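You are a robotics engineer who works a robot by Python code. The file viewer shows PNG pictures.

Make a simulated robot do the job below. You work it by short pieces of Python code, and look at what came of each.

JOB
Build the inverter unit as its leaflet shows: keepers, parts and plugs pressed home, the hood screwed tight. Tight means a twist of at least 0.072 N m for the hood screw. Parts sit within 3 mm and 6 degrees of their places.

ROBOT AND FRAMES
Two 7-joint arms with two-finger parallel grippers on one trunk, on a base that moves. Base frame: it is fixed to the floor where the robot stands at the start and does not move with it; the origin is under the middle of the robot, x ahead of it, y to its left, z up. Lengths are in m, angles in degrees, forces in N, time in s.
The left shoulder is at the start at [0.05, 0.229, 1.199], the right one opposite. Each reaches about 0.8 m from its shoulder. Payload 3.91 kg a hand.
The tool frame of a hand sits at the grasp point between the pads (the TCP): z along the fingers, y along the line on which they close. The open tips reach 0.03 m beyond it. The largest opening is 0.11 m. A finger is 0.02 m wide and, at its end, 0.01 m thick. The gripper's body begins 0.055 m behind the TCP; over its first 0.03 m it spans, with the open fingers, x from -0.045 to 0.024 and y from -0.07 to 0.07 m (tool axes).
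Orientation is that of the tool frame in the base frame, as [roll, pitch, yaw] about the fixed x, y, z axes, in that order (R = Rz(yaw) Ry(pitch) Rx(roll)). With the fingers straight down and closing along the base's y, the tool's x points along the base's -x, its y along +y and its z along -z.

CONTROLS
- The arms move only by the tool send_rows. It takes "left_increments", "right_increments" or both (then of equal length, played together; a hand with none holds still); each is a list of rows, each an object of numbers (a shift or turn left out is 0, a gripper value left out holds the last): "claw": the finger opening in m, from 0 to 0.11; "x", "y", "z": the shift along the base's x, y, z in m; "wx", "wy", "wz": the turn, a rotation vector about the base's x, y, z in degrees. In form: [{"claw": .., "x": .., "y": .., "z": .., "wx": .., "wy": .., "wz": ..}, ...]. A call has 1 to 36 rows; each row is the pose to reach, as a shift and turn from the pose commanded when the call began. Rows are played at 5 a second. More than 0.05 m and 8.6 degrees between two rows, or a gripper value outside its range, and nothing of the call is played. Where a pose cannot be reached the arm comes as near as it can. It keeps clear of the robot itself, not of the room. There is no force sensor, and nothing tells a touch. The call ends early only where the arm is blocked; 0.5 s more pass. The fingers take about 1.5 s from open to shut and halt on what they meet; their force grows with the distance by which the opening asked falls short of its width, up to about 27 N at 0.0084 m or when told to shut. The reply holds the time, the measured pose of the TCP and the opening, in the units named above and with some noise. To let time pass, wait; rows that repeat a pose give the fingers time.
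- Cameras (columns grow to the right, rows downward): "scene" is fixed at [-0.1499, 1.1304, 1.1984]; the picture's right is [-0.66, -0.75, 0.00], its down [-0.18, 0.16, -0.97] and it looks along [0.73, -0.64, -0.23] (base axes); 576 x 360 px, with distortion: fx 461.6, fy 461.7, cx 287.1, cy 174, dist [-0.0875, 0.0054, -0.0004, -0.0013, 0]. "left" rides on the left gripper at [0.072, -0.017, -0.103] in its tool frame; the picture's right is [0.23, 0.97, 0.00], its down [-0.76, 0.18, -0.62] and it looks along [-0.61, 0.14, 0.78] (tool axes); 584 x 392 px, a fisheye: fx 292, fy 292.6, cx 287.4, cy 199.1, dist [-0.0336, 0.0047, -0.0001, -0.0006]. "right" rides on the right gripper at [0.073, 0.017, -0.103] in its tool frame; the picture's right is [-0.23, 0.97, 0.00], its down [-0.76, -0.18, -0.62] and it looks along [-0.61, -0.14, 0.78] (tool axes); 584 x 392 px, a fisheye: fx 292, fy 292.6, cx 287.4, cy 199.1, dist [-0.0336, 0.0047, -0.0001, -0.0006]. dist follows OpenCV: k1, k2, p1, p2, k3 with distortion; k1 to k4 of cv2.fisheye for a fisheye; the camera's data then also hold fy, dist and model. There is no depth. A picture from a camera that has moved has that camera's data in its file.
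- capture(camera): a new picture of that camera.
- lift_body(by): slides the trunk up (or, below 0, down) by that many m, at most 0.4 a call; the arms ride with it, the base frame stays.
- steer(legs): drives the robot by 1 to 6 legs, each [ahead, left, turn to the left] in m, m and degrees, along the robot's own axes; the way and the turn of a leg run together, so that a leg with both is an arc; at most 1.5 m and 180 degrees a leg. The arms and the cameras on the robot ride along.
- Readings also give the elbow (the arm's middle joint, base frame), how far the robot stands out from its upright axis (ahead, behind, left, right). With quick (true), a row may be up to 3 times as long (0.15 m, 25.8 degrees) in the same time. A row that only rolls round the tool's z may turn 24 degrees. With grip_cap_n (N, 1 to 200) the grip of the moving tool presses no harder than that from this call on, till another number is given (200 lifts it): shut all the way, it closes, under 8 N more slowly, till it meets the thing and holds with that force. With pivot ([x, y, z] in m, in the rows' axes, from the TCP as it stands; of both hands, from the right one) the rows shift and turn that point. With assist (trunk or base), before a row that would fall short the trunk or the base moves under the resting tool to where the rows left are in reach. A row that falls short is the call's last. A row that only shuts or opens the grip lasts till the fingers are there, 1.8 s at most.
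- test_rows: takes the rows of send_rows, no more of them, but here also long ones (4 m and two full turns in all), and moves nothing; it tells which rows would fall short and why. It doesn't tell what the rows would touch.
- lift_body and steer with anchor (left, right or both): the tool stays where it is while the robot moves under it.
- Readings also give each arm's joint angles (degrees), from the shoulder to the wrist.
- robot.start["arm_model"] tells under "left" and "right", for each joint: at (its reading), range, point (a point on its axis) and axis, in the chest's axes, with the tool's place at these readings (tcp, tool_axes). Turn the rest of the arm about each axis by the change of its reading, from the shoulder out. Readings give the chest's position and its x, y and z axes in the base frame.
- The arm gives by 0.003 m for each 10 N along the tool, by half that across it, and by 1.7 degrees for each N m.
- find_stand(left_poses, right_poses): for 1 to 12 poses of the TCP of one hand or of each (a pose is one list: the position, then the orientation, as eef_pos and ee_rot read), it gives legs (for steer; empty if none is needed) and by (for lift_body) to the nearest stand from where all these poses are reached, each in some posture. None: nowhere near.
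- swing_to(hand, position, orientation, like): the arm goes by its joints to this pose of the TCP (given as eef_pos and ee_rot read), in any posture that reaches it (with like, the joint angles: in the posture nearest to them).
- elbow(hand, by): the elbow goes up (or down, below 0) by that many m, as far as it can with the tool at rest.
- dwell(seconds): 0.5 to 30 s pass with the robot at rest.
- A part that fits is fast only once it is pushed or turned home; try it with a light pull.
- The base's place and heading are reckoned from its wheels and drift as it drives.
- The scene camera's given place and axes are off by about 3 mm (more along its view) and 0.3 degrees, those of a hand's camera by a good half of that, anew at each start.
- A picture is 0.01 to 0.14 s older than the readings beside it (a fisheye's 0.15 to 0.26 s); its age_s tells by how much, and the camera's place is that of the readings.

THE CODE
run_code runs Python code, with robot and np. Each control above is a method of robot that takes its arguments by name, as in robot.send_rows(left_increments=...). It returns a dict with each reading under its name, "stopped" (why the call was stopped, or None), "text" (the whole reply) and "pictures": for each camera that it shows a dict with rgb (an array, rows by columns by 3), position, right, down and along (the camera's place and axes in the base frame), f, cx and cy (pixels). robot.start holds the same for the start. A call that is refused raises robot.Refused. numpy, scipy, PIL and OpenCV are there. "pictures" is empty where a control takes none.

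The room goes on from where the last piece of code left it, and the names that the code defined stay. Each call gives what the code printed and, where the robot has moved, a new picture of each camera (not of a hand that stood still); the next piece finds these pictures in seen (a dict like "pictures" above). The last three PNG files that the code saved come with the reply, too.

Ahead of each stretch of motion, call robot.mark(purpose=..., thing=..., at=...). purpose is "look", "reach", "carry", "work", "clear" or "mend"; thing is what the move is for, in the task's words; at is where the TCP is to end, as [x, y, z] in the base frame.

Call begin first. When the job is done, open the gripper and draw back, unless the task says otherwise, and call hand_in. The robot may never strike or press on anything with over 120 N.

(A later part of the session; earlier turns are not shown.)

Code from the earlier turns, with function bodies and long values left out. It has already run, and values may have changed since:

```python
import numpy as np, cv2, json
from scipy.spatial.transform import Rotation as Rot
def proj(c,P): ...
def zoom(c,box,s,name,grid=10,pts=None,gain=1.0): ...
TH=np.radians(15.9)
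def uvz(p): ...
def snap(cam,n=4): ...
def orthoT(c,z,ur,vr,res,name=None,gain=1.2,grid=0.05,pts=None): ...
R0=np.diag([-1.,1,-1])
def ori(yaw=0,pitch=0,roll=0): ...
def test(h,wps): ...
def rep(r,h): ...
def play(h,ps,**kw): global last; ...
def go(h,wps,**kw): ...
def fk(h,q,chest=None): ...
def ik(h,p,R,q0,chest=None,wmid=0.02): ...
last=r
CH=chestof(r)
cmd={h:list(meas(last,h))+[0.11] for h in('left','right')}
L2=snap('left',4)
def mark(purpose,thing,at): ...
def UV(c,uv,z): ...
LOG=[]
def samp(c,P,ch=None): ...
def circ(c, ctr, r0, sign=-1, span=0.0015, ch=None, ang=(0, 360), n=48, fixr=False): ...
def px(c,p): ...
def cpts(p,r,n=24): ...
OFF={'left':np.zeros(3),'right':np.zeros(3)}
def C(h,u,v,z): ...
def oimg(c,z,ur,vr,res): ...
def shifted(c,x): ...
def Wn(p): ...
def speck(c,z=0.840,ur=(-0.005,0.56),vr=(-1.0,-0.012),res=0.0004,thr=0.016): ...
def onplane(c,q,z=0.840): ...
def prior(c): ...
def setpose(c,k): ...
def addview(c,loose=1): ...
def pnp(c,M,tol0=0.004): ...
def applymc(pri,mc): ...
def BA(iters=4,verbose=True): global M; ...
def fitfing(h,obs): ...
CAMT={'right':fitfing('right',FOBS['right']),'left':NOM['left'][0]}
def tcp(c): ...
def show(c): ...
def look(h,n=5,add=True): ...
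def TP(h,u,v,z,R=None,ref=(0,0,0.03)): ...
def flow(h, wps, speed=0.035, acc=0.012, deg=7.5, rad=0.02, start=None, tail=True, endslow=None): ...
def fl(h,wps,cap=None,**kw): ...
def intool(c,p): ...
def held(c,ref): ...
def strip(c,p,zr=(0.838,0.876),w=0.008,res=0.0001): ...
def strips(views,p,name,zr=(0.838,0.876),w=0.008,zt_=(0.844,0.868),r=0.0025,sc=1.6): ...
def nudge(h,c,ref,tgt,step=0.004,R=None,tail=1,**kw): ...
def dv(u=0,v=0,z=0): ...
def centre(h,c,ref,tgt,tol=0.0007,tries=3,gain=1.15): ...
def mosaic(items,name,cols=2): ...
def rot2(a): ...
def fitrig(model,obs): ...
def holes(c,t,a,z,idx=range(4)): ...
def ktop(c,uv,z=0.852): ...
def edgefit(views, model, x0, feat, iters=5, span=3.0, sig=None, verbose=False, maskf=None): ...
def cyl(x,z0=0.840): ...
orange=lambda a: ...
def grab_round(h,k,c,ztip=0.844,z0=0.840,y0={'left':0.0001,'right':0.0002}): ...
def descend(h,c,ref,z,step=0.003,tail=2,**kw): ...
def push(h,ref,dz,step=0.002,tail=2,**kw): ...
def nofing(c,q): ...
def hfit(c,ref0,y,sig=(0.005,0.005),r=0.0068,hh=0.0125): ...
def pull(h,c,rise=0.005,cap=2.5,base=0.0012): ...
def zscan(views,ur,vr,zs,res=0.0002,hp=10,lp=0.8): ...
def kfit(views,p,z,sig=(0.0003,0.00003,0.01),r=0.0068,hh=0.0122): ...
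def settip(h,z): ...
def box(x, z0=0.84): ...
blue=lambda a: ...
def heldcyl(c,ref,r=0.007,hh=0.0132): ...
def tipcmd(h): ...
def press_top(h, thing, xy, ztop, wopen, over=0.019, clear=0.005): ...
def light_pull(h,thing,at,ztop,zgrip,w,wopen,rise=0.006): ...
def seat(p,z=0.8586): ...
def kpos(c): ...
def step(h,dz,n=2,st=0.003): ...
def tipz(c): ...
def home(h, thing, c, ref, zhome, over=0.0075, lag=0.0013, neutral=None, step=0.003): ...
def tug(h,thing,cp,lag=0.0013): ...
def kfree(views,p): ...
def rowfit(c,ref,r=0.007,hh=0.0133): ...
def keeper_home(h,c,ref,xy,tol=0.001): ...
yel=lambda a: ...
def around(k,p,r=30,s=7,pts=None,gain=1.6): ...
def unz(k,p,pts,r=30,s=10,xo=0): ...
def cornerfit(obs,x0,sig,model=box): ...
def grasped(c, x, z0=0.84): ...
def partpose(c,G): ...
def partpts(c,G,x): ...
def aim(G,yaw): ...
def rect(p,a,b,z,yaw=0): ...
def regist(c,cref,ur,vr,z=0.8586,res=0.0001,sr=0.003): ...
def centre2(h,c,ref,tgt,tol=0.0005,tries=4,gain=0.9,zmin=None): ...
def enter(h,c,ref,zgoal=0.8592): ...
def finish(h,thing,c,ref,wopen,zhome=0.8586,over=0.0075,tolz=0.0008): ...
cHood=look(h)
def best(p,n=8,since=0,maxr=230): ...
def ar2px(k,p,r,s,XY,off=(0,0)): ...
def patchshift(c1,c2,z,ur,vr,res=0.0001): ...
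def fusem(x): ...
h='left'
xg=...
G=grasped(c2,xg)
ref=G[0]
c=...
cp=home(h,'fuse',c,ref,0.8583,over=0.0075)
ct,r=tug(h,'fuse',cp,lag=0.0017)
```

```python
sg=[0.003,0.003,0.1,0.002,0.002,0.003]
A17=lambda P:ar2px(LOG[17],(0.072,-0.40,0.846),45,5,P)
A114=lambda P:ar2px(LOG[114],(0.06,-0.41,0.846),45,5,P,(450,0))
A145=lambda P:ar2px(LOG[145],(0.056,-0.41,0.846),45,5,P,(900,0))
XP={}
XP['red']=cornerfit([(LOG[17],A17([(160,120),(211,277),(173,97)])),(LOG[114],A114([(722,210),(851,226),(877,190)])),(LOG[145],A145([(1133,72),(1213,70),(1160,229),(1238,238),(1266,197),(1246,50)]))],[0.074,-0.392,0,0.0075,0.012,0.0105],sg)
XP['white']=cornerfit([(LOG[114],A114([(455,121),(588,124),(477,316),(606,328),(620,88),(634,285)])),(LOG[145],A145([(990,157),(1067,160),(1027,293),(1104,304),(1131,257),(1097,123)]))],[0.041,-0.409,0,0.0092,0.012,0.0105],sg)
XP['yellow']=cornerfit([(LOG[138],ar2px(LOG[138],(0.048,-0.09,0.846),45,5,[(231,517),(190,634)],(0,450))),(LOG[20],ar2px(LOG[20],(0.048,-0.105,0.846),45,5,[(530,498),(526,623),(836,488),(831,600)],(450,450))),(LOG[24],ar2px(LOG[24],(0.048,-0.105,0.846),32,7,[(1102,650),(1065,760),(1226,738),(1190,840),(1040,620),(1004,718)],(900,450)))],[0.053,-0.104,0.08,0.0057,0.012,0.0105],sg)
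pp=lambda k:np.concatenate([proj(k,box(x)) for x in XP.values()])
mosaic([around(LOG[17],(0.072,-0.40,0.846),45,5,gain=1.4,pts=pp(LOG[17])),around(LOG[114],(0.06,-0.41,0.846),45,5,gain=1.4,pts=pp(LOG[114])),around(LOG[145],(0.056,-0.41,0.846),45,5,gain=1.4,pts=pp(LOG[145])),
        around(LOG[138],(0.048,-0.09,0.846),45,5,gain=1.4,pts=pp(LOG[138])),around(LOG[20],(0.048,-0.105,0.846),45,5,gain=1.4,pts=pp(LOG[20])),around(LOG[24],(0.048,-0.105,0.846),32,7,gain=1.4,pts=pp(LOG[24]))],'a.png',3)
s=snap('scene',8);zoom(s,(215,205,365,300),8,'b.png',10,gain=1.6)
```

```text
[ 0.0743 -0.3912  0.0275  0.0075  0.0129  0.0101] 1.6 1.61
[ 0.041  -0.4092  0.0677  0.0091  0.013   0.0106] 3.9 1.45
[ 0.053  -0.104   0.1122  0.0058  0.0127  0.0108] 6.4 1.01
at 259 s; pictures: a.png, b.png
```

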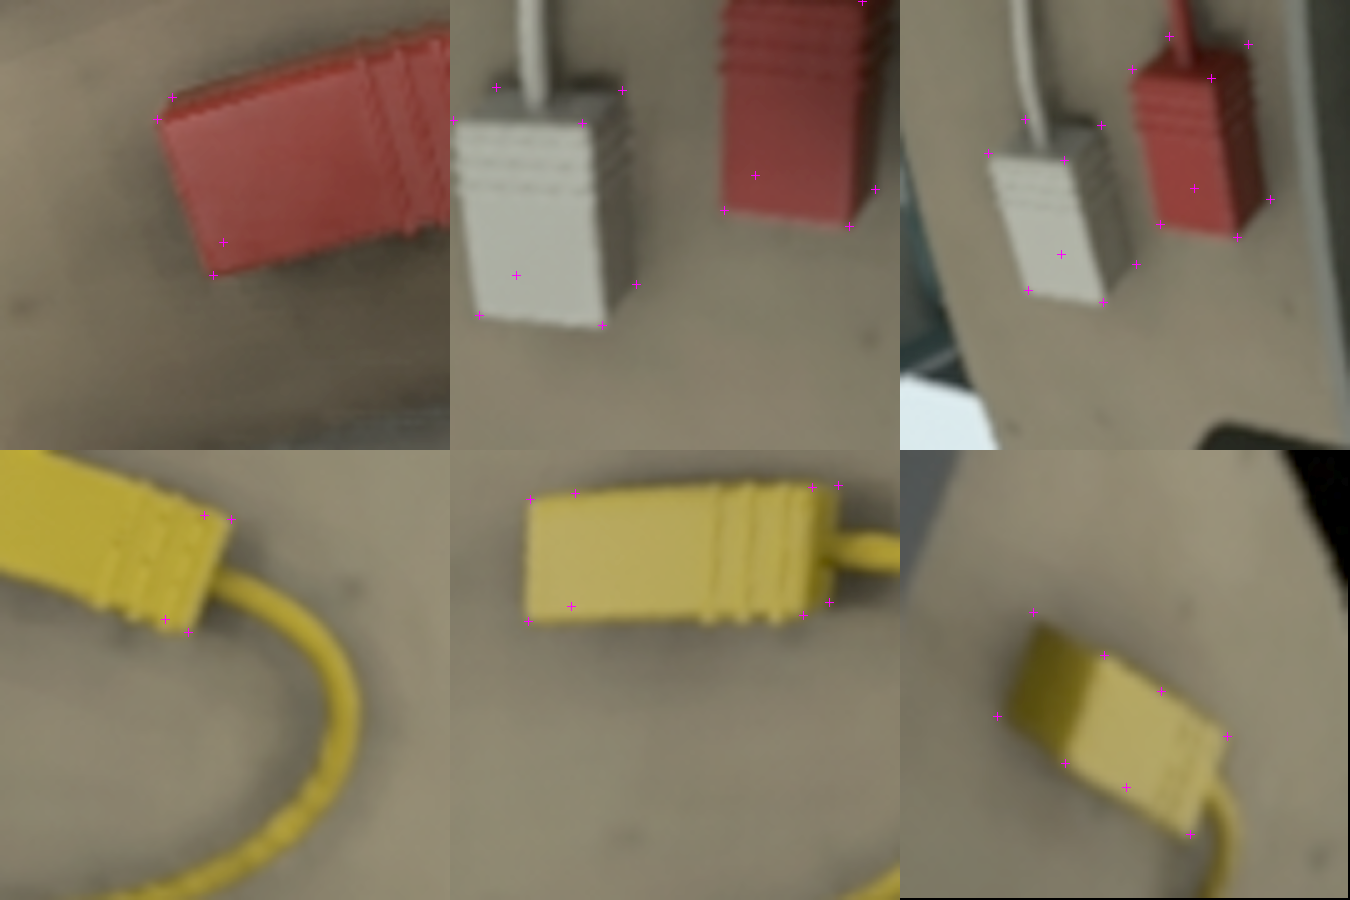

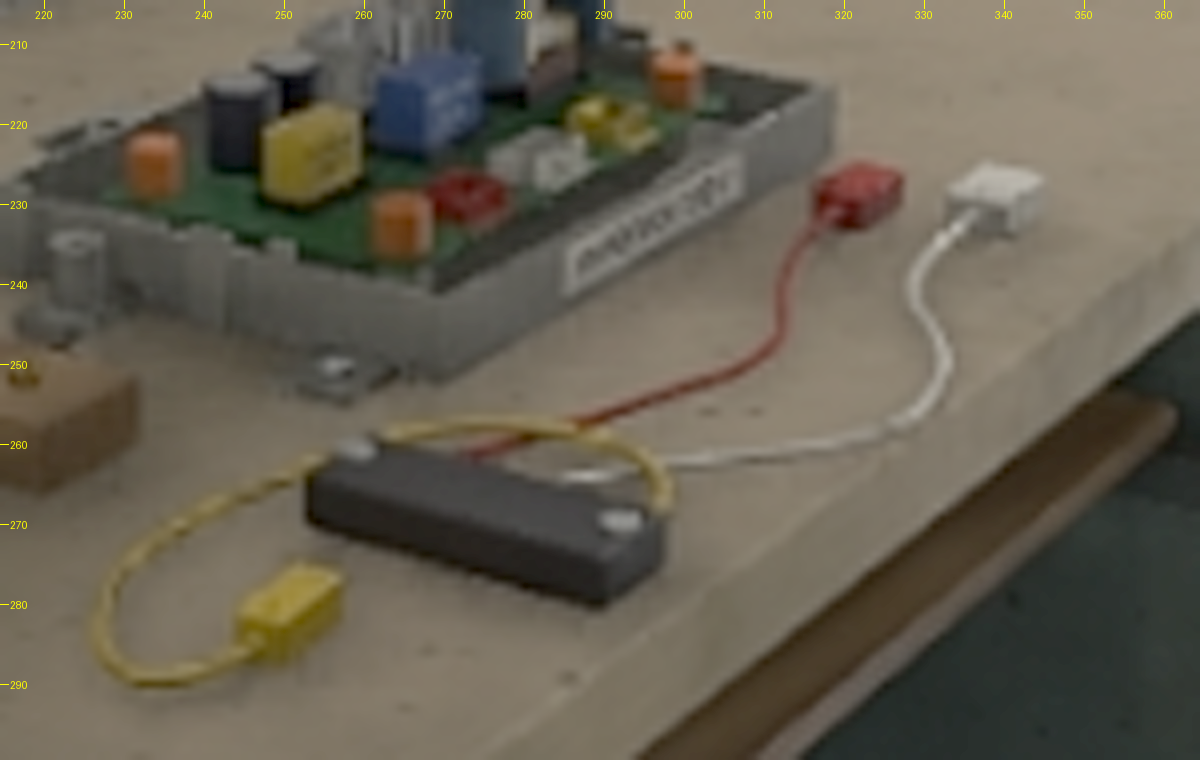

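```python
HDR={'red':(0.1408,-0.2956),'white':(0.1408,-0.3324),'yellow':(0.1408,-0.3683)}
al=45
def pose6(p,R): return [float(x) for x in np.r_[p,R.as_euler('xyz',degrees=True)]]
poses=[]
for nm in ('red','white','yellow'):
    x=XP[nm];Rp=ori(90+np.degrees(x[2]),-al);Rf=ori(0,90-al)
    poses+= [(nm+' pick',TP('left',x[0],x[1]+0.003,0.848,Rp),Rp),(nm+' put',TP('left',HDR[nm][0]-0.003,HDR[nm][1],0.875,Rf),Rf)]
print(robot.find_stand(left_poses=[pose6(p,R) for n,p,R in poses])['text'])
for back,up in [(0,0),(0,0.15),(0.08,0.15),(0.15,0.0),(0.15,0.15)]:
    ch=(CH[0]+dv(u=-back,z=up),CH[1]);print('back',back,'up',up)
    for n,p,R in poses:
        q,e=ik('left',p,R,[70,50,-75,125,80,-60,90] if 'put' in n else [70,50,-75,125,80,-40,150],ch);P,Q,pts=fk('left',q,ch)
        print('  ',n,q,e,'elbow',uvz(pts[3]).round(2),'wrist',uvz(pts[5]).round(2))
```

```text
legs: []
by: 0.1
back 0 up 0
   red pick [ 28.  52. -50. 137.  72. -62. 157.] 0.0 elbow [-0.05  0.03  0.95] wrist [ 0.07 -0.23  1.01]
   red put [ 109.   20. -133.  144.   38.  -86.  137.] 2.87 elbow [ 0.12 -0.11  1.2 ] wrist [ 0.01 -0.32  1.02]
   white pick [ 15.  44. -43. 143.  60. -70. 162.] 0.0 elbow [-0.09  0.    0.9 ] wrist [ 0.03 -0.25  1.  ]
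   white put [  99.   20. -122.  144.   37.  -97.  131.] 1.06 elbow [ 0.13 -0.11  1.15] wrist [-0.01 -0.34  1.03]
   yellow pick [ 65. 106. -94. 119. 134. -56.  83.] 0.0 elbow [-0.22  0.1   1.15] wrist [0.04 0.05 1.  ]
   yellow put [  94.   16. -116.  142.   37. -101.  130.] 0.0 elbow [ 0.14 -0.13  1.13] wrist [-0.02 -0.37  1.03]
back 0 up 0.15
   red pick [ 13.  46. -56. 117.  65. -48. 136.] 0.0 elbow [-0.1   0.01  1.05] wrist [ 0.07 -0.24  1.  ]
   red put [  9.  41. -66. 130. -19. -81.  74.] 0.0 elbow [-0.12 -0.01  1.03] wrist [-0.02 -0.3   1.03]
   white pick [  5.  44. -54. 122.  54. -48. 143.] 0.0 elbow [-0.13  0.    1.04] wrist [ 0.03 -0.25  1.  ]
   white put [ 13.  34. -71. 127. -21. -86.  75.] 0.0 elbow [-0.1  -0.04  1.01] wrist [-0.02 -0.33  1.03]
   yellow pick [-16.  85. -34. 101. 139. -42.  64.] 0.0 elbow [-0.16  0.11  1.23] wrist [0.04 0.05 1.  ]
   yellow put [  7.  25. -66. 123. -25. -87.  68.] 0.0 elbow [-0.12 -0.09  0.98] wrist [-0.02 -0.37  1.03]
back 0.08 up 0.15
   red pick [ 34.  44. -70. 103.  81. -43. 130.] 0.0 elbow [-0.1  -0.    1.08] wrist [ 0.07 -0.23  1.  ]
   red put [ 25.  40. -69. 120.  -6. -76.  76.] 0.0 elbow [-0.13 -0.02  1.05] wrist [-0.02 -0.3   1.03]
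   white pick [ 16.  39. -52. 110.  65. -52. 136.] 0.0 elbow [-0.16 -0.02  1.03] wrist [ 0.03 -0.25  1.  ]
   white put [ 34.  35. -80. 117.  -5. -81.  82.] 0.0 elbow [-0.09 -0.04  1.05] wrist [-0.02 -0.33  1.03]
   yellow pick [  6.  72. -38.  90. 123. -56.  78.] 0.0 elbow [-0.21  0.09  1.16] wrist [0.04 0.05 1.01]
   yellow put [ 33.  28. -79. 114.  -6. -85.  81.] 0.0 elbow [-0.08 -0.07  1.03] wrist [-0.02 -0.37  1.03]
back 0.15 up 0.0
   red pick [ 52.  44. -63. 106.  92. -59. 140.] 0.0 elbow [-0.12  0.    0.98] wrist [ 0.07 -0.23  1.  ]
   red put [ 69.  43. -86. 124.  28. -83.  83.] 0.0 elbow [-0.09 -0.01  1.03] wrist [-0.02 -0.3   1.03]
   white pick [ 54.  46. -69. 114.  86. -54. 151.] 0.0 elbow [-0.12  0.01  0.99] wrist [ 0.03 -0.25  1.  ]
   white put [ 74.  36. -90. 121.  29. -86.  88.] 0.0 elbow [-0.06 -0.04  1.05] wrist [-0.02 -0.33  1.03]
   yellow pick [ 31.  77. -42.  94. 124. -70.  97.] 0.0 elbow [-0.26  0.1   1.06] wrist [0.04 0.05 1.  ]
   yellow put [ 78.  29. -94. 118.  30. -87.  93.] 0.0 elbow [-0.04 -0.07  1.06] wrist [-0.02 -0.37  1.03]
back 0.15 up 0.15
   red pick [ 38.  36. -64.  88.  89. -51. 120.] 0.0 elbow [-0.14 -0.03  1.07] wrist [ 0.07 -0.23  1.  ]
   red put [ 44.  39. -82. 108.   5. -70.  82.] 0.0 elbow [-0.13 -0.02  1.09] wrist [-0.02 -0.29  1.03]
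   white pick [ 39.  39. -71.  96.  82. -43. 132.] 0.0 elbow [-0.15 -0.02  1.08] wrist [ 0.04 -0.25  1.01]
   white put [ 48.  32. -86. 106.   5. -73.  85.] 0.0 elbow [-0.11 -0.06  1.09] wrist [-0.02 -0.34  1.03]
   yellow pick [ 31.  65. -58.  76. 125. -61.  79.] 0.0 elbow [-0.23  0.07  1.15] wrist [0.04 0.05 1.  ]
   yellow put [ 38.  25. -74. 102.  -0. -77.  76.] 0.0 elbow [-0.13 -0.09  1.04] wrist [-0.01 -0.37  1.03]
at 259 s; pictures: scene
```

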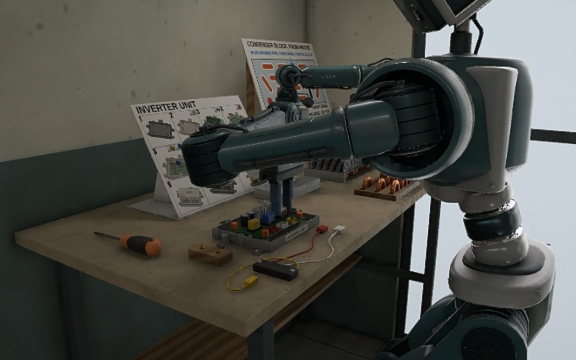

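```python
k=LOG[151];P,R=tcp(k);g=0.042
pts=[[0.01,s*(g/2+0.00075+a),0.03-b] for s in(-1,1) for a in(0,0.005,0.01,0.015,0.02) for b in(0,0.022,0.05)]+[[-0.01,s*(g/2+0.00075),0.03] for s in(-1,1)]+[[0.024,s*0.07,-0.055] for s in(-1,1)]
zoom(k,(150,100,430,280),4,'a.png',20,gain=1.6,pts=proj(k,P+R.apply(pts)))
zoom(k,(0,100,584,392),2,'b.png',50,gain=1.6,pts=proj(k,P+R.apply(pts)))
orthoT(LOG[114],0.863,(0.095,0.125),(-0.44,-0.34),0.0001,'c.png',grid=0.005,gain=1.8)
```

```text
at 259 s; pictures: a.png, b.png, c.png
```

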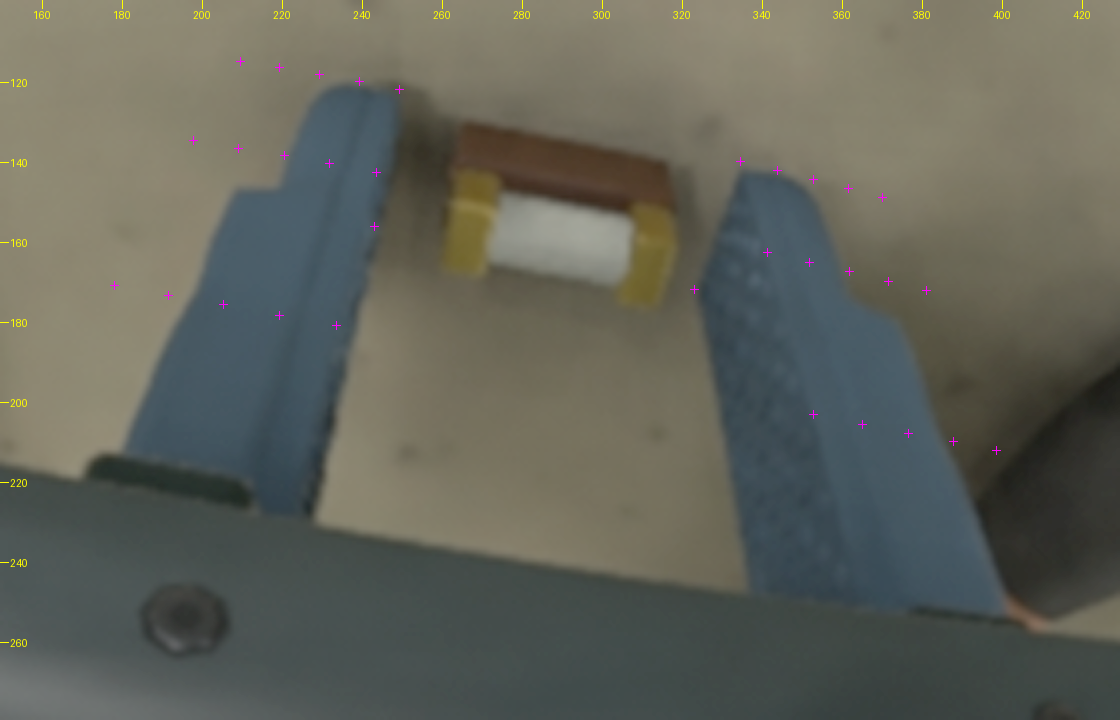

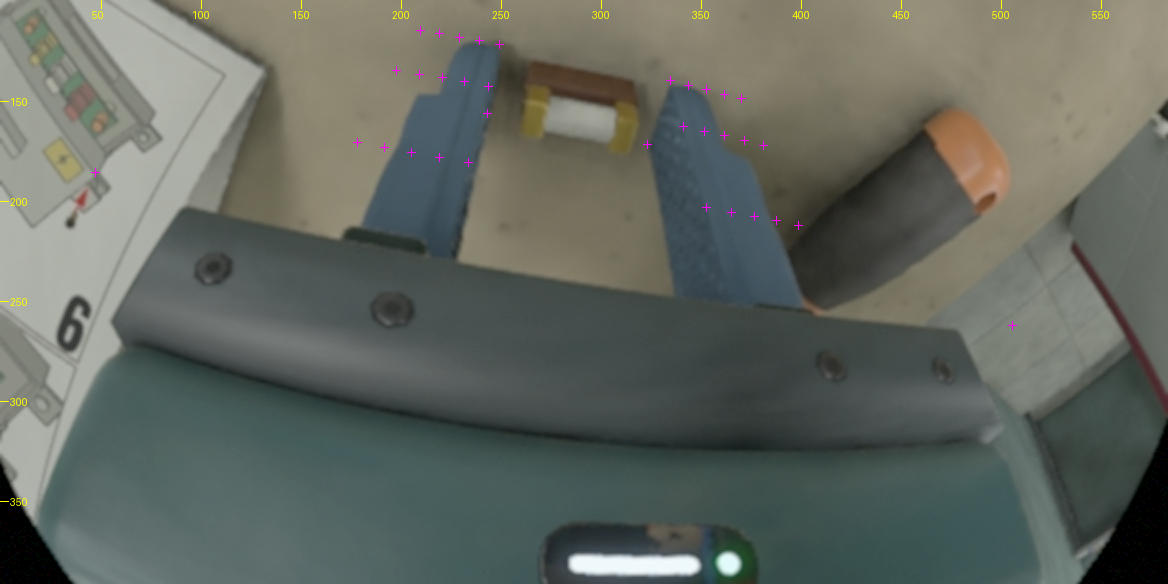

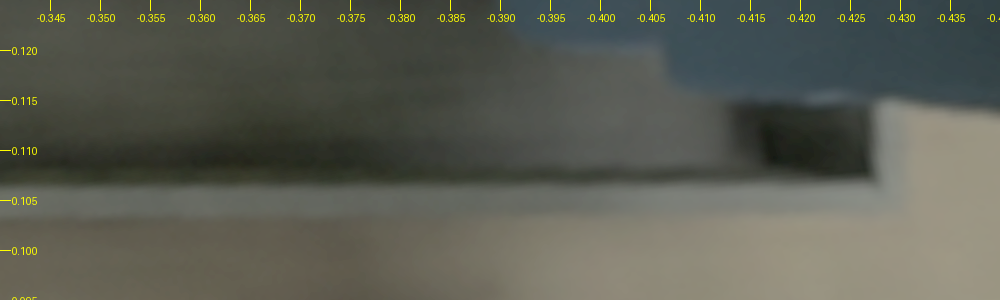

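```python
h='left'
mark('clear','fuse',cmd[h][0]+dv(z=0.14))
z0=last['chest position'][2]
r=robot.lift_body(by=0.14);last=r;print(r['text'])
for hh in('left','right'): cmd[hh][0]=cmd[hh][0]+dv(z=0.14);rep(r,hh)
CH=(np.array(r['chest position']),np.array(r['chest axes']).T)
```

```text
t: 261.2
left_eef_pos: [0.6037, 0.4592, 1.0369]
left_ee_rot: [179.9, 0.2, -164.5]
left_grip_width: 0.0351
left_joint angles: [76.6, 24.4, -81.0, 109.3, 79.3, -97.0, 82.8]
left_elbow: [0.4731, 0.728, 1.1934]
right_eef_pos: [0.8031, 0.2686, 1.1171]
right_ee_rot: [-179.9, 0.0, -74.1]
right_grip_width: 0.0359
right_joint angles: [100.1, 36.8, -96.4, 83.9, -81.9, 90.5, 136.6]
right_elbow: [0.6466, 0.0109, 1.2991]
trunk travel left (down, up): [-0.479, 0.024]
robot x, y, heading: [0.2455, 0.3123, 15.7]
stands out: [0.583, 0.295, 0.397, 0.465]
chest position: [0.2433, 0.3099, 1.2585]
chest axes: [[0.962, 0.2729, -0.0002], [-0.2729, 0.962, 0.0], [0.0002, 0.0, 1.0]]
left t 261.2 uvz [ 0.1764 -0.3869  1.0369] err mm [-0.9 -1.1 -2.4] rot err [ 0.3 -0.1 -0.1] grip 0.0351 stop None q [76.6, 24.4, -81.0, 109.3, 79.3, -97.0, 82.8]
right t 261.2 uvz [ 0.316  -0.6249  1.1171] err mm [ 1.   1.1 -1.9] rot err [ 0.  -0.1  0. ] grip 0.0359 stop None q [100.1, 36.8, -96.4, 83.9, -81.9, 90.5, 136.6]
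at 261 s; pictures: scene, right, left
```

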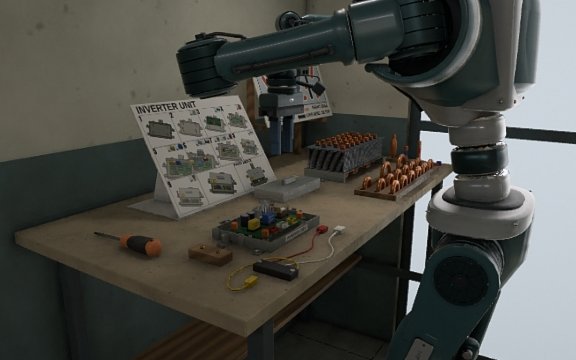

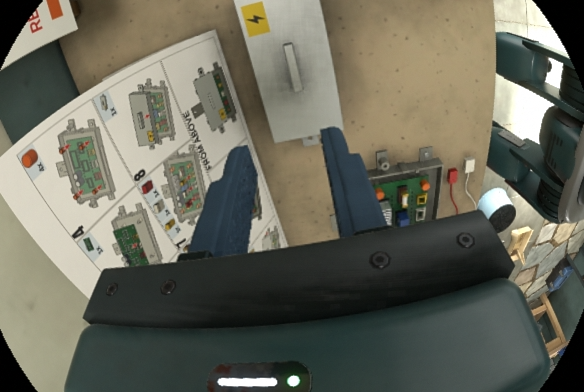

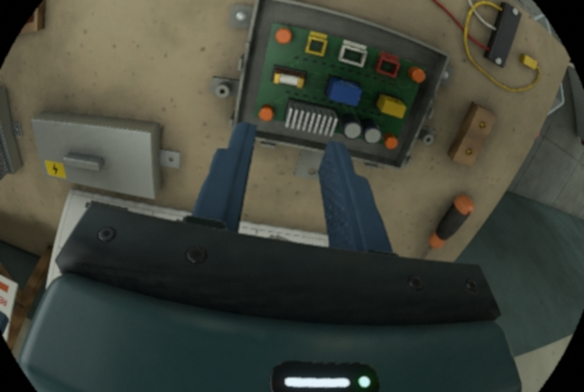

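```python
cOv=look('left');cOr=look('right')
h='left';x=XP['red'];Rp=ori(90+np.degrees(x[2]),-45)
def plugtip(x,s=0.0014): return np.array(x[:2])+rot2(np.degrees(x[2]))@[0,s]
pg=TP(h,*plugtip(x),0.8495,Rp)
wp=[(pg+dv(z=0.05),Rp,0.025),(pg+dv(z=0.022),Rp,0.025)]
test(h,wp)
ps=flow(h,wp,speed=0.04,acc=0.012,rad=0.018);print(len(ps))
q=last['left_joint angles']
for p,R,g in ps[::2]:
    q,e=ik(h,p,R,q);P,Q,pts=fk(h,q);print(q,e,uvz(p+R.apply([0,0,0.03])),uvz(pts[3]).round(2))
orthoT(cOv,0.85,(0.0,0.40),(-0.75,-0.03),0.0006,'a.png',grid=0.05,gain=1.3)
```

```text
view 160 left (102, 0.1, array([0.25, 0.2 , 0.12]))   tip [ 0.1767 -0.3861  1.0082] tip-cmd mm [-0.7 -0.2 -1.1] deg [ 0.01 -0.2  -0.3 ]
  view 161 right (71, 0.1, array([0.55, 0.86, 0.58]))   tip [ 0.3149 -0.6267  1.089 ] tip-cmd mm [-0.1 -0.7  0. ] deg [ 0.21 -0.14 -0.07]
every row is in reach
20
[  94.   25. -100.  110.   91.  -80.   86.] 0.0 [ 0.1748 -0.3859  1.0068] [ 0.13 -0.09  1.28]
[ 89.  28. -97. 111.  91. -79.  93.] 0.0 [ 0.1621 -0.3864  0.9943] [ 0.12 -0.08  1.25]
[ 81.  33. -93. 113.  89. -76. 103.] 0.0 [ 0.1458 -0.3873  0.978 ] [ 0.11 -0.05  1.22]
[ 72.  38. -87. 116.  86. -73. 112.] 0.0 [ 0.1303 -0.3884  0.9622] [ 0.08 -0.03  1.18]
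[ 61.  42. -80. 119.  82. -70. 121.] 0.0 [ 0.1157 -0.3895  0.9467] [ 0.05 -0.01  1.14]
[ 45.  45. -68. 122.  76. -68. 129.] 0.0 [ 0.1019 -0.3904  0.9314] [0.01 0.   1.1 ]
[ 29.  46. -57. 124.  71. -64. 136.] 0.0 [ 0.0889 -0.3909  0.9163] [-0.04  0.01  1.06]
[ 10.  42. -42. 126.  65. -65. 138.] 0.0 [ 0.0784 -0.3908  0.9034] [-0.1  -0.01  1.03]
[ -0.  36. -34. 124.  61. -67. 133.] 0.0 [ 0.0752 -0.3906  0.8818] [-0.14 -0.03  1.  ]
[ -3.  32. -30. 122.  60. -70. 130.] 0.0 [ 0.0752 -0.3906  0.8715] [-0.16 -0.05  0.99]
at 261 s; pictures: scene, a.png
```

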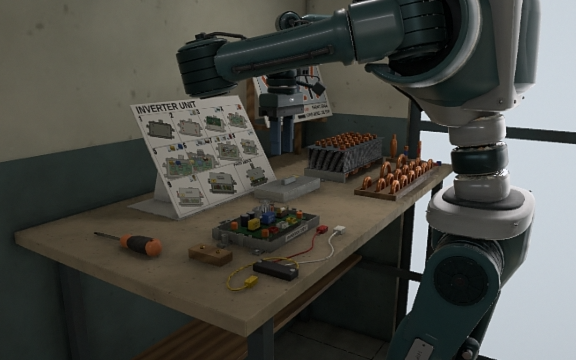

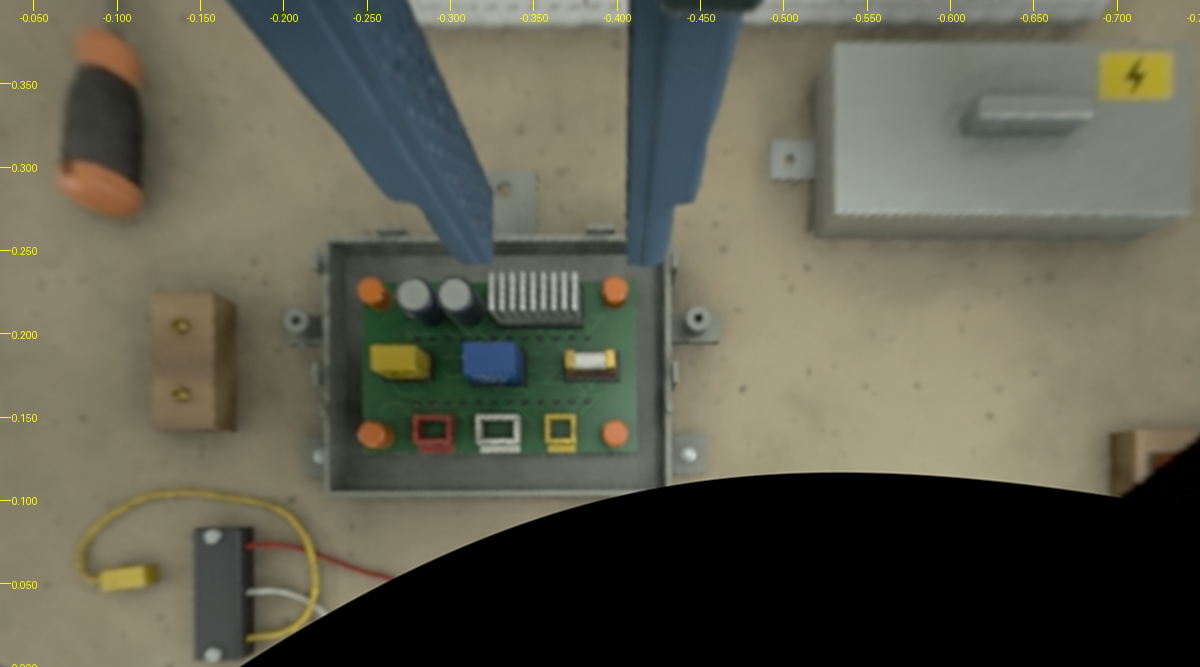

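```python
mark('reach','red plug',pg)
play(h,ps+[ps[-1]]);print(last['left_elbow'],uvz(last['left_elbow']))
c=look(h)
zoom(c,(200,40,400,240),5,'a.png',10,gain=1.4,pts=np.r_[proj(c,box(XP['red'])),proj(c,box(XP['white']))])
```

```text
left t 265.6 uvz [ 0.0736 -0.3691  0.891 ] err mm [-1.   0.3 -1.7] rot err [ 0.2 -0.1 -0.1] grip 0.025 stop None q [28.8, 52.2, -71.3, 122.1, 65.9, -41.4, 146.9]
[0.2677, 0.7972, 1.0836] [-0.0541  0.0302  1.0836]
  view 162 left (33, 0.08, array([0.3 , 0.35, 0.3 ]))   tip [ 0.0759 -0.3903  0.8698] tip-cmd mm [ 0.7  0.4 -1.7] deg [ 0.06 -0.28 -0.12]
at 266 s; pictures: scene, left, a.png
```

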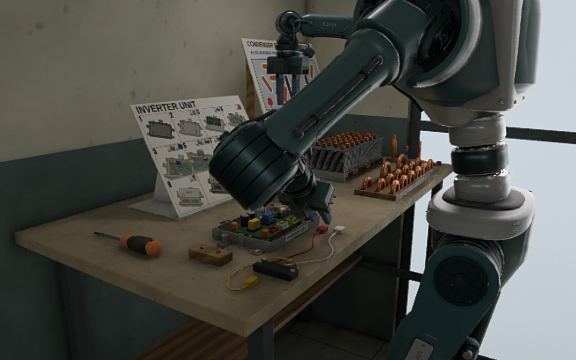

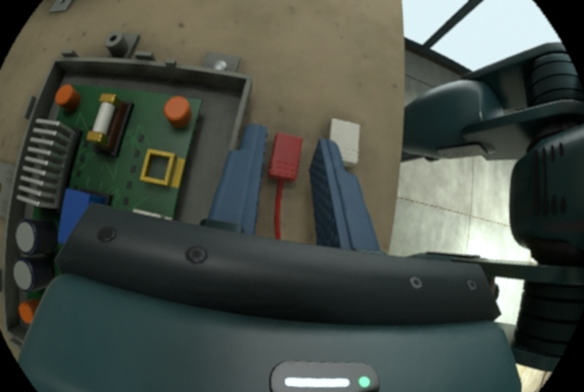

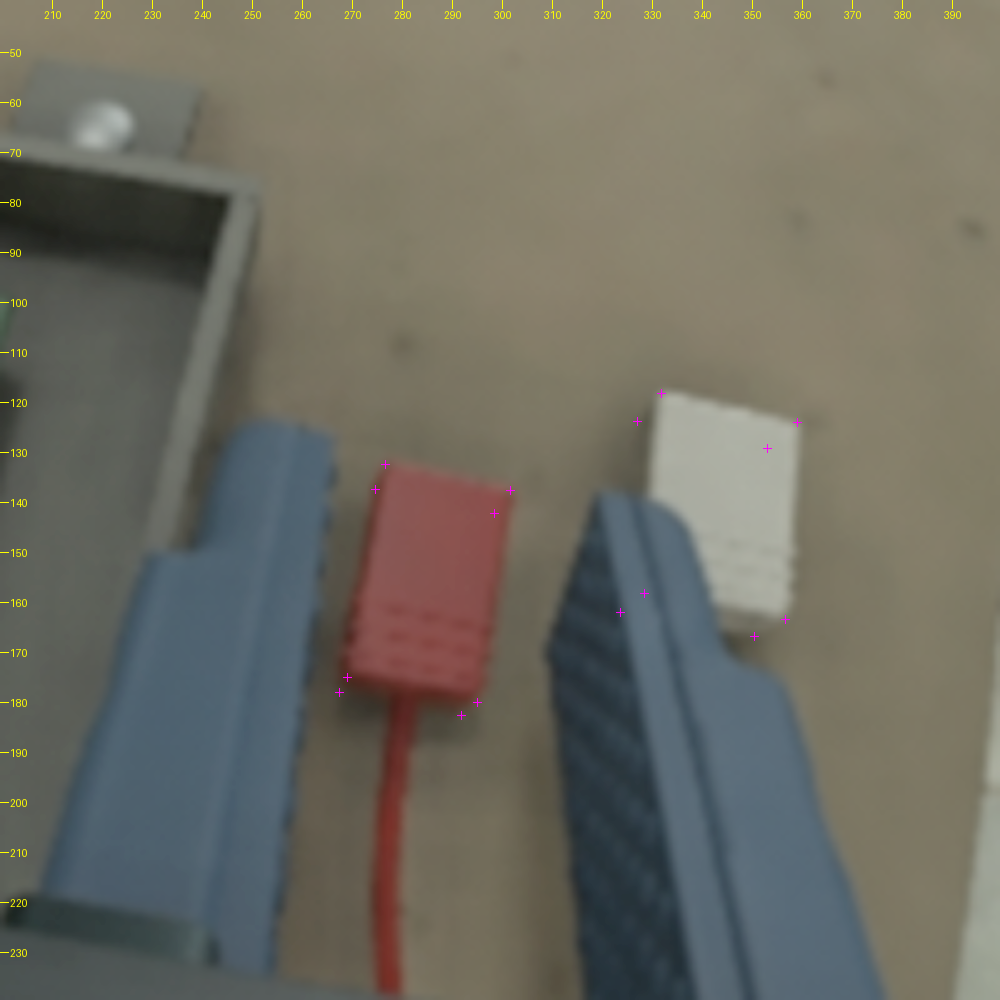

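```python
XP['red']=cornerfit([(c,[(276.8,131.2),(302.6,137.3),(268.4,173.5),(295.5,178.3)]),(LOG[17],A17([(160,120),(211,277),(173,97)])),(LOG[114],A114([(722,210),(851,226),(877,190)]))],XP['red'],[0.003,0.003,0.1,0.001,0.001,0.001])
XP['white']=cornerfit([(c,[(332,117.5),(360,123.8),(357,163.3)]),(LOG[114],A114([(455,121),(588,124),(477,316),(606,328),(620,88),(634,285)]))],XP['white'],[0.003,0.003,0.1,0.001,0.001,0.001])
x=XP['red'];tg=np.r_[plugtip(x),0.8497];cur=held(c,[0,0,0.03]);print(tg,cur)
Rp=ori(90+np.degrees(x[2]),-45)
p1=cmd[h][0]+cmd[h][1].apply([0,0,0.03])+dv(*(tg-cur))-Rp.apply([0,0,0.03])
ps=flow(h,[(p1+dv(z=0.012),Rp,None),(p1,Rp,None)],speed=0.01,acc=0.005,rad=0.005);play(h,ps+[ps[-1]])
cg=look(h)
zoom(cg,(235,90,355,210),8,'a.png',10,gain=1.4,pts=proj(cg,box(XP['red'])))
```

```text
[ 0.0744 -0.3917  0.0169  0.0077  0.0125  0.0104] 1.0 0.79
[ 0.0407 -0.4095  0.0626  0.0093  0.0131  0.0101] 3.6 0.8
[ 0.07435712 -0.39026     0.8497    ] [ 0.0759 -0.3903  0.8698]
left t 267.1 uvz [ 0.0736 -0.3689  0.8711] err mm [ 0.3  0.5 -1.5] rot err [ 0.2 -0.2  0. ] grip 0.025 stop None q [27.6, 50.9, -72.3, 118.9, 66.3, -39.7, 143.7]
  view 163 left (22, 0.12, array([0.29, 0.37, 0.33]))   tip [ 0.0749 -0.3912  0.8501] tip-cmd mm [ 1.2 -0.6 -1.3] deg [ 0.   -0.39  0.05]
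at 267 s; pictures: scene, left, a.png
```

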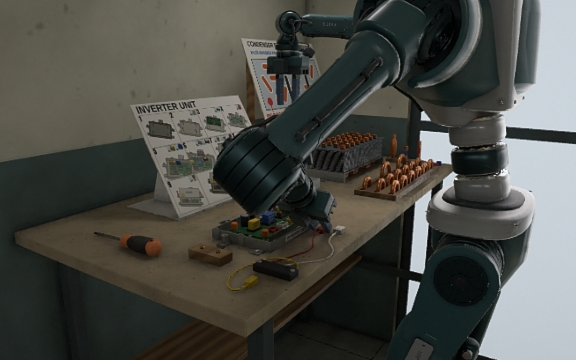

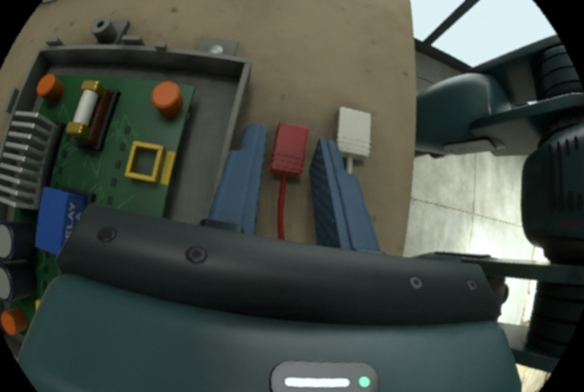

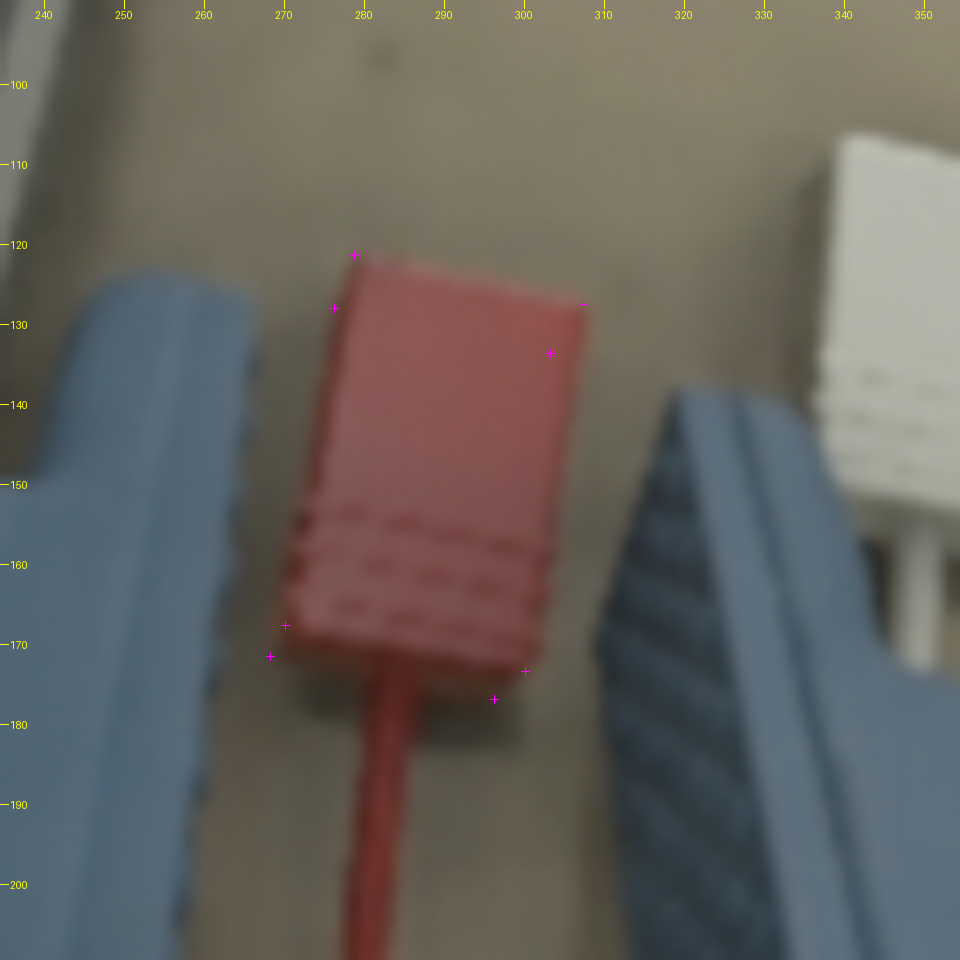

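```python
go(h,[(cmd[h][0]+dv(-0.0005,0.0006,-0.0005),None,0.02),(None,None,0.0),(None,None,None)])
c2=look(h)
zoom(c2,(245,100,345,200),9,'a.png',5,gain=1.4,pts=proj(c2,box(XP['red'])))
```

```text
left t 268.3 uvz [ 0.0729 -0.3695  0.8703] err mm [ 0.1 -0.7 -1.8] rot err [ 0.2 -0.2  0. ] grip 0.0147 stop None q [27.5, 51.0, -72.4, 118.8, 66.4, -39.5, 143.5]
  view 164 left (21, 0.09, array([0.29, 0.34, 0.33]))   tip [ 0.0744 -0.3905  0.8493] tip-cmd mm [ 1.2 -0.5 -1.6] deg [ 0.05 -0.33  0.01]
at 268 s; pictures: scene, left, a.png
```

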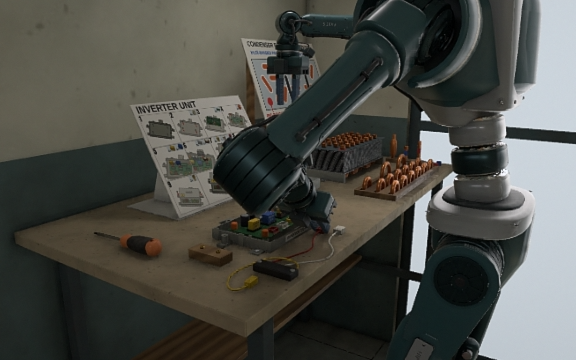

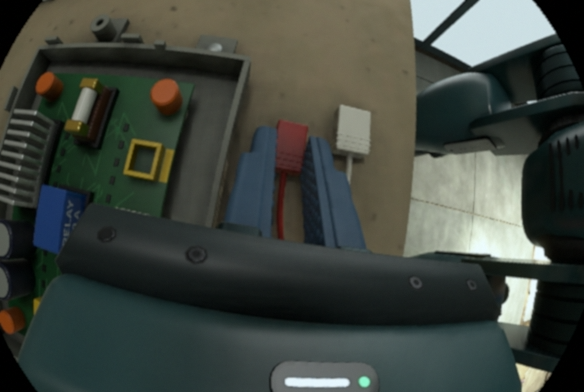

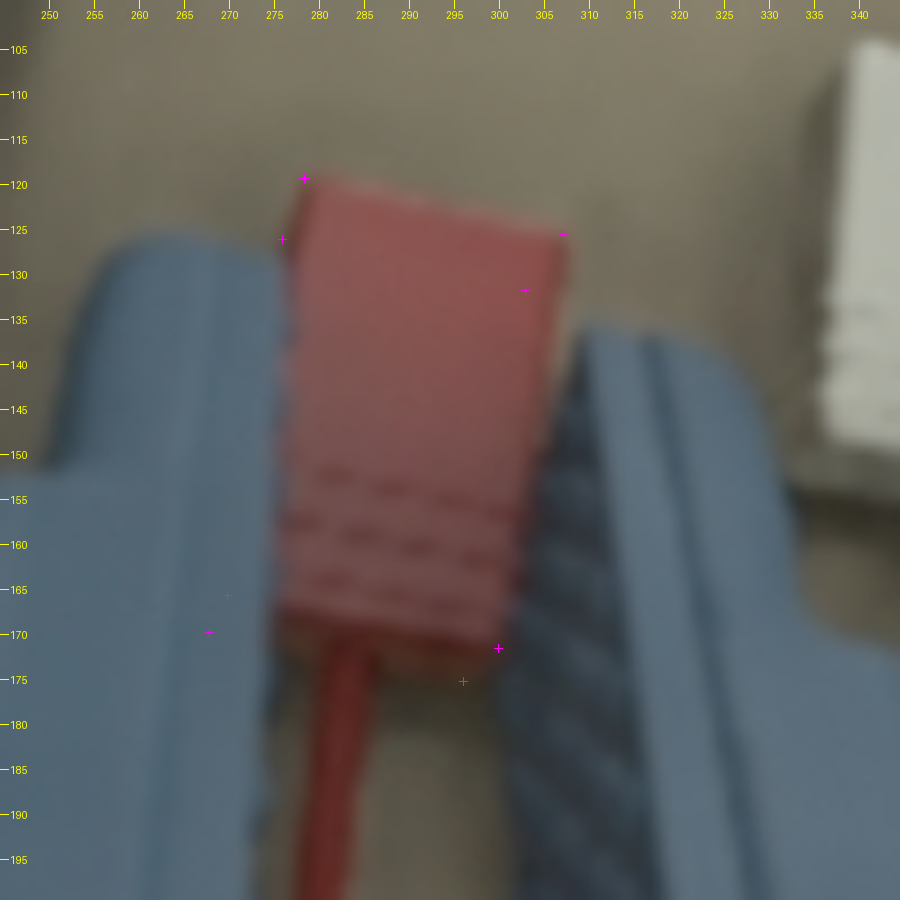

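```python
def plugG(c,x):
    P,R=tcp(c);psi=np.degrees(x[2]);e=np.array(x[:2])+rot2(psi)@[0,-x[4]]
    Rl=Rot.from_euler('z',TH+x[2])*Rot.from_matrix(np.array([[0,0,-1],[-1,0,0],[0,1,0]],float).T)
    return (intool(c,(e[0],e[1],0.840+x[5]/2)),R.inv()*Rl),[0,0,0,x[5]/2,x[3],2*x[4]]
xg=cornerfit([(c2,[(278.8,118.5),(307.7,125.2),(299.8,171.2)])],XP['red'],[0.001,0.001,0.02,0.0002,0.0003,0.0001])
G,xd=plugG(c2,xg);ref=G[0];print(ref*1000,xd)
Rt=aim(G,0.1);print((Rot.from_euler('z',-TH)*Rt*Rot.from_matrix(R0).inv()).as_euler('xyz',degrees=True))
def hull(g):
    f=[[a,s*(g/2+b),z] for a in(-0.01,0.01) for s in(-1,1) for b,z in((0,0.031),(0.011,0.031),(0.016,0.001))]
    b=[[a,y,z] for a in(-0.045,0.024) for y in(-0.07,0,0.07) for z in(-0.055,-0.085)]
    return np.array(f),np.array(b)
def clearance(ps,G=None,xd=None):
    for p,R,g in ps:
        f,b=hull(g if g>0 else 0.015);F=np.array([uvz(a) for a in p+R.apply(f)]);Bd=np.array([uvz(a) for a in p+R.apply(b)]);s=''
        if G is not None:
            Q=np.array([uvz(a) for a in p+R.apply(G[0]+G[1].apply([[a*xd[3],b*xd[4],k*xd[5]] for a in(-1,1) for b in(-1,1) for k in(0,1)]))]);s='part '+str(Q[Q[:,2].argmin()].round(3))
        print('finger',F[F[:,2].argmin()].round(3),'body',Bd[Bd[:,2].argmin()].round(3),s,'cam',uvz(p+R.apply(CAMT['left'])).round(3))
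OFF['left']=dv(0.0,0.0,-0.0012)
p0=cmd[h][0].copy();pt=TP(h,*HDR['red'],0.874,Rt,ref)
wp=[(p0+dv(v=0.012,z=0.032),None,None),(pt+dv(z=0.022),Rt,None),(pt,Rt,None)]
ps=flow(h,wp,speed=0.035,acc=0.012,rad=0.012);clearance(ps,G,xd);test(h,wp)
```

```text
[ 0.0743 -0.392   0.0038  0.0077  0.0126  0.0104] 0.2 0.2
[ 7.10104736  0.29003311 42.81640254] [0, 0, 0, np.float64(0.005221971441885808), np.float64(0.0077105188766813625), np.float64(0.025127698027741816)]
[ -1.07281733 -45.04307362   0.52755153]
finger [ 0.081 -0.38   0.854] body [ 0.142 -0.293  0.89 ] part [ 0.081 -0.4    0.852] cam [ 0.089 -0.342  1.003]
finger [ 0.081 -0.372  0.873] body [ 0.002 -0.288  0.909] part [ 0.081 -0.393  0.871] cam [ 0.09  -0.335  1.022]
finger [ 0.058 -0.365  0.875] body [ 0.009 -0.279  0.913] part [ 0.068 -0.386  0.872] cam [ 0.084 -0.341  1.028]
finger [ 0.063 -0.358  0.874] body [ 0.017 -0.271  0.916] part [ 0.071 -0.379  0.871] cam [ 0.078 -0.346  1.031]
finger [ 0.067 -0.35   0.875] body [ 0.024 -0.264  0.919] part [ 0.074 -0.372  0.87 ] cam [ 0.072 -0.351  1.032]
finger [ 0.072 -0.343  0.875] body [ 0.032 -0.257  0.923] part [ 0.078 -0.365  0.87 ] cam [ 0.065 -0.355  1.032]
finger [ 0.077 -0.336  0.876] body [ 0.04  -0.251  0.927] part [ 0.082 -0.358  0.87 ] cam [ 0.058 -0.359  1.031]
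finger [ 0.083 -0.329  0.878] body [ 0.048 -0.245  0.932] part [ 0.086 -0.351  0.87 ] cam [ 0.05  -0.361  1.029]
finger [ 0.088 -0.323  0.88 ] body [ 0.056 -0.24   0.938] part [ 0.091 -0.344  0.87 ] cam [ 0.042 -0.362  1.025]
finger [ 0.094 -0.316  0.882] body [ 0.063 -0.236  0.944] part [ 0.096 -0.337  0.872] cam [ 0.035 -0.362  1.021]
finger [ 0.086 -0.324  0.883] body [ 0.02  -0.279  0.945] part [ 0.101 -0.33   0.873] cam [ 0.027 -0.361  1.015]
finger [ 0.091 -0.317  0.885] body [ 0.024 -0.272  0.945] part [ 0.107 -0.323  0.875] cam [ 0.02  -0.359  1.009]
finger [ 0.097 -0.31   0.886] body [ 0.028 -0.264  0.945] part [ 0.113 -0.317  0.877] cam [ 0.014 -0.355  1.001]
finger [ 0.102 -0.304  0.888] body [ 0.033 -0.257  0.945] part [ 0.119 -0.311  0.88 ] cam [ 0.009 -0.35   0.994]
finger [ 0.108 -0.297  0.891] body [ 0.038 -0.25   0.946] part [ 0.124 -0.305  0.883] cam [ 0.004 -0.344  0.986]
finger [ 0.114 -0.291  0.894] body [ 0.044 -0.242  0.948] part [ 0.13  -0.3    0.886] cam [-0.    -0.337  0.977]
finger [ 0.12  -0.286  0.897] body [ 0.05  -0.236  0.949] part [ 0.136 -0.295  0.89 ] cam [-0.003 -0.328  0.969]
finger [ 0.126 -0.281  0.9  ] body [ 0.055 -0.23   0.951] part [ 0.142 -0.291  0.894] cam [-0.004 -0.32   0.961]
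finger [ 0.13  -0.278  0.902] body [ 0.059 -0.226  0.952] part [ 0.145 -0.288  0.896] cam [-0.005 -0.313  0.954]
finger [ 0.13  -0.277  0.892] body [ 0.06  -0.225  0.942] part [ 0.136 -0.303  0.886] cam [-0.005 -0.312  0.943]
finger [ 0.13  -0.277  0.883] body [ 0.06  -0.225  0.933] part [ 0.136 -0.303  0.877] cam [-0.005 -0.312  0.934]
finger [ 0.13  -0.277  0.881] body [ 0.06  -0.225  0.931] part [ 0.136 -0.303  0.875] cam [-0.005 -0.312  0.933]
finger [ 0.13  -0.277  0.881] body [ 0.06  -0.225  0.931] part [ 0.136 -0.303  0.875] cam [-0.005 -0.312  0.933]
every row is in reach
at 268 s; pictures: scene
```

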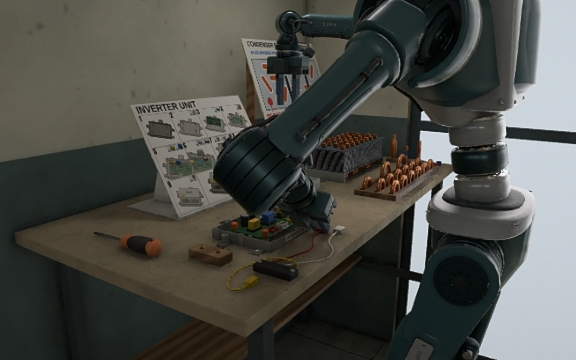

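```python
xg[2]=np.radians(0.8);G,xd=plugG(c2,xg);ref=G[0];Rt=aim(G,0.1);pt=TP(h,*HDR['red'],0.874,Rt,ref)
wp=[(p0+dv(v=0.012,z=0.04),None,None),(pt+dv(z=0.022),Rt,None),(pt,Rt,None)]
ps=flow(h,wp,speed=0.035,acc=0.012,rad=0.012)
mark('carry','red plug',pt)
play(h,ps+[ps[-1]]);print(uvz(last['left_elbow']))
c=look(h);print(partpose(c,G))
HW={'red':0.0080,'white':0.0097,'yellow':0.0062}
def hdrpts(nm): return np.r_[rect(HDR[nm],0.0056,HW[nm],0.866,0.1),rect(HDR[nm],0.0081,HW[nm]+0.0025,0.866,0.1)]
zoom(c,(235,70,355,200),8,'a.png',10,gain=1.4,pts=np.r_[proj(c,partpts(c,G,xd)),proj(c,hdrpts('red'))])
```

```text
left t 273.2 uvz [ 0.115  -0.2965  0.9093] err mm [-0.5 -0.9 -1.2] rot err [ 0.2 -0.   0.2] grip 0.0147 stop None q [51.6, 43.0, -108.9, 134.1, -6.6, -91.0, 103.6]
[ 0.0243 -0.0033  1.1079]
  view 165 left (18, 0.07, array([0.2 , 0.2 , 0.29]))   tip [ 0.1367 -0.297   0.8874] tip-cmd mm [-0.1 -1.3 -1.8] deg [ 0.14 -0.12  0.03]
(array([ 0.1408, -0.2968,  0.8734]), array([ 0.14, -0.12,  0.13]))
at 273 s; pictures: scene, left, a.png
```

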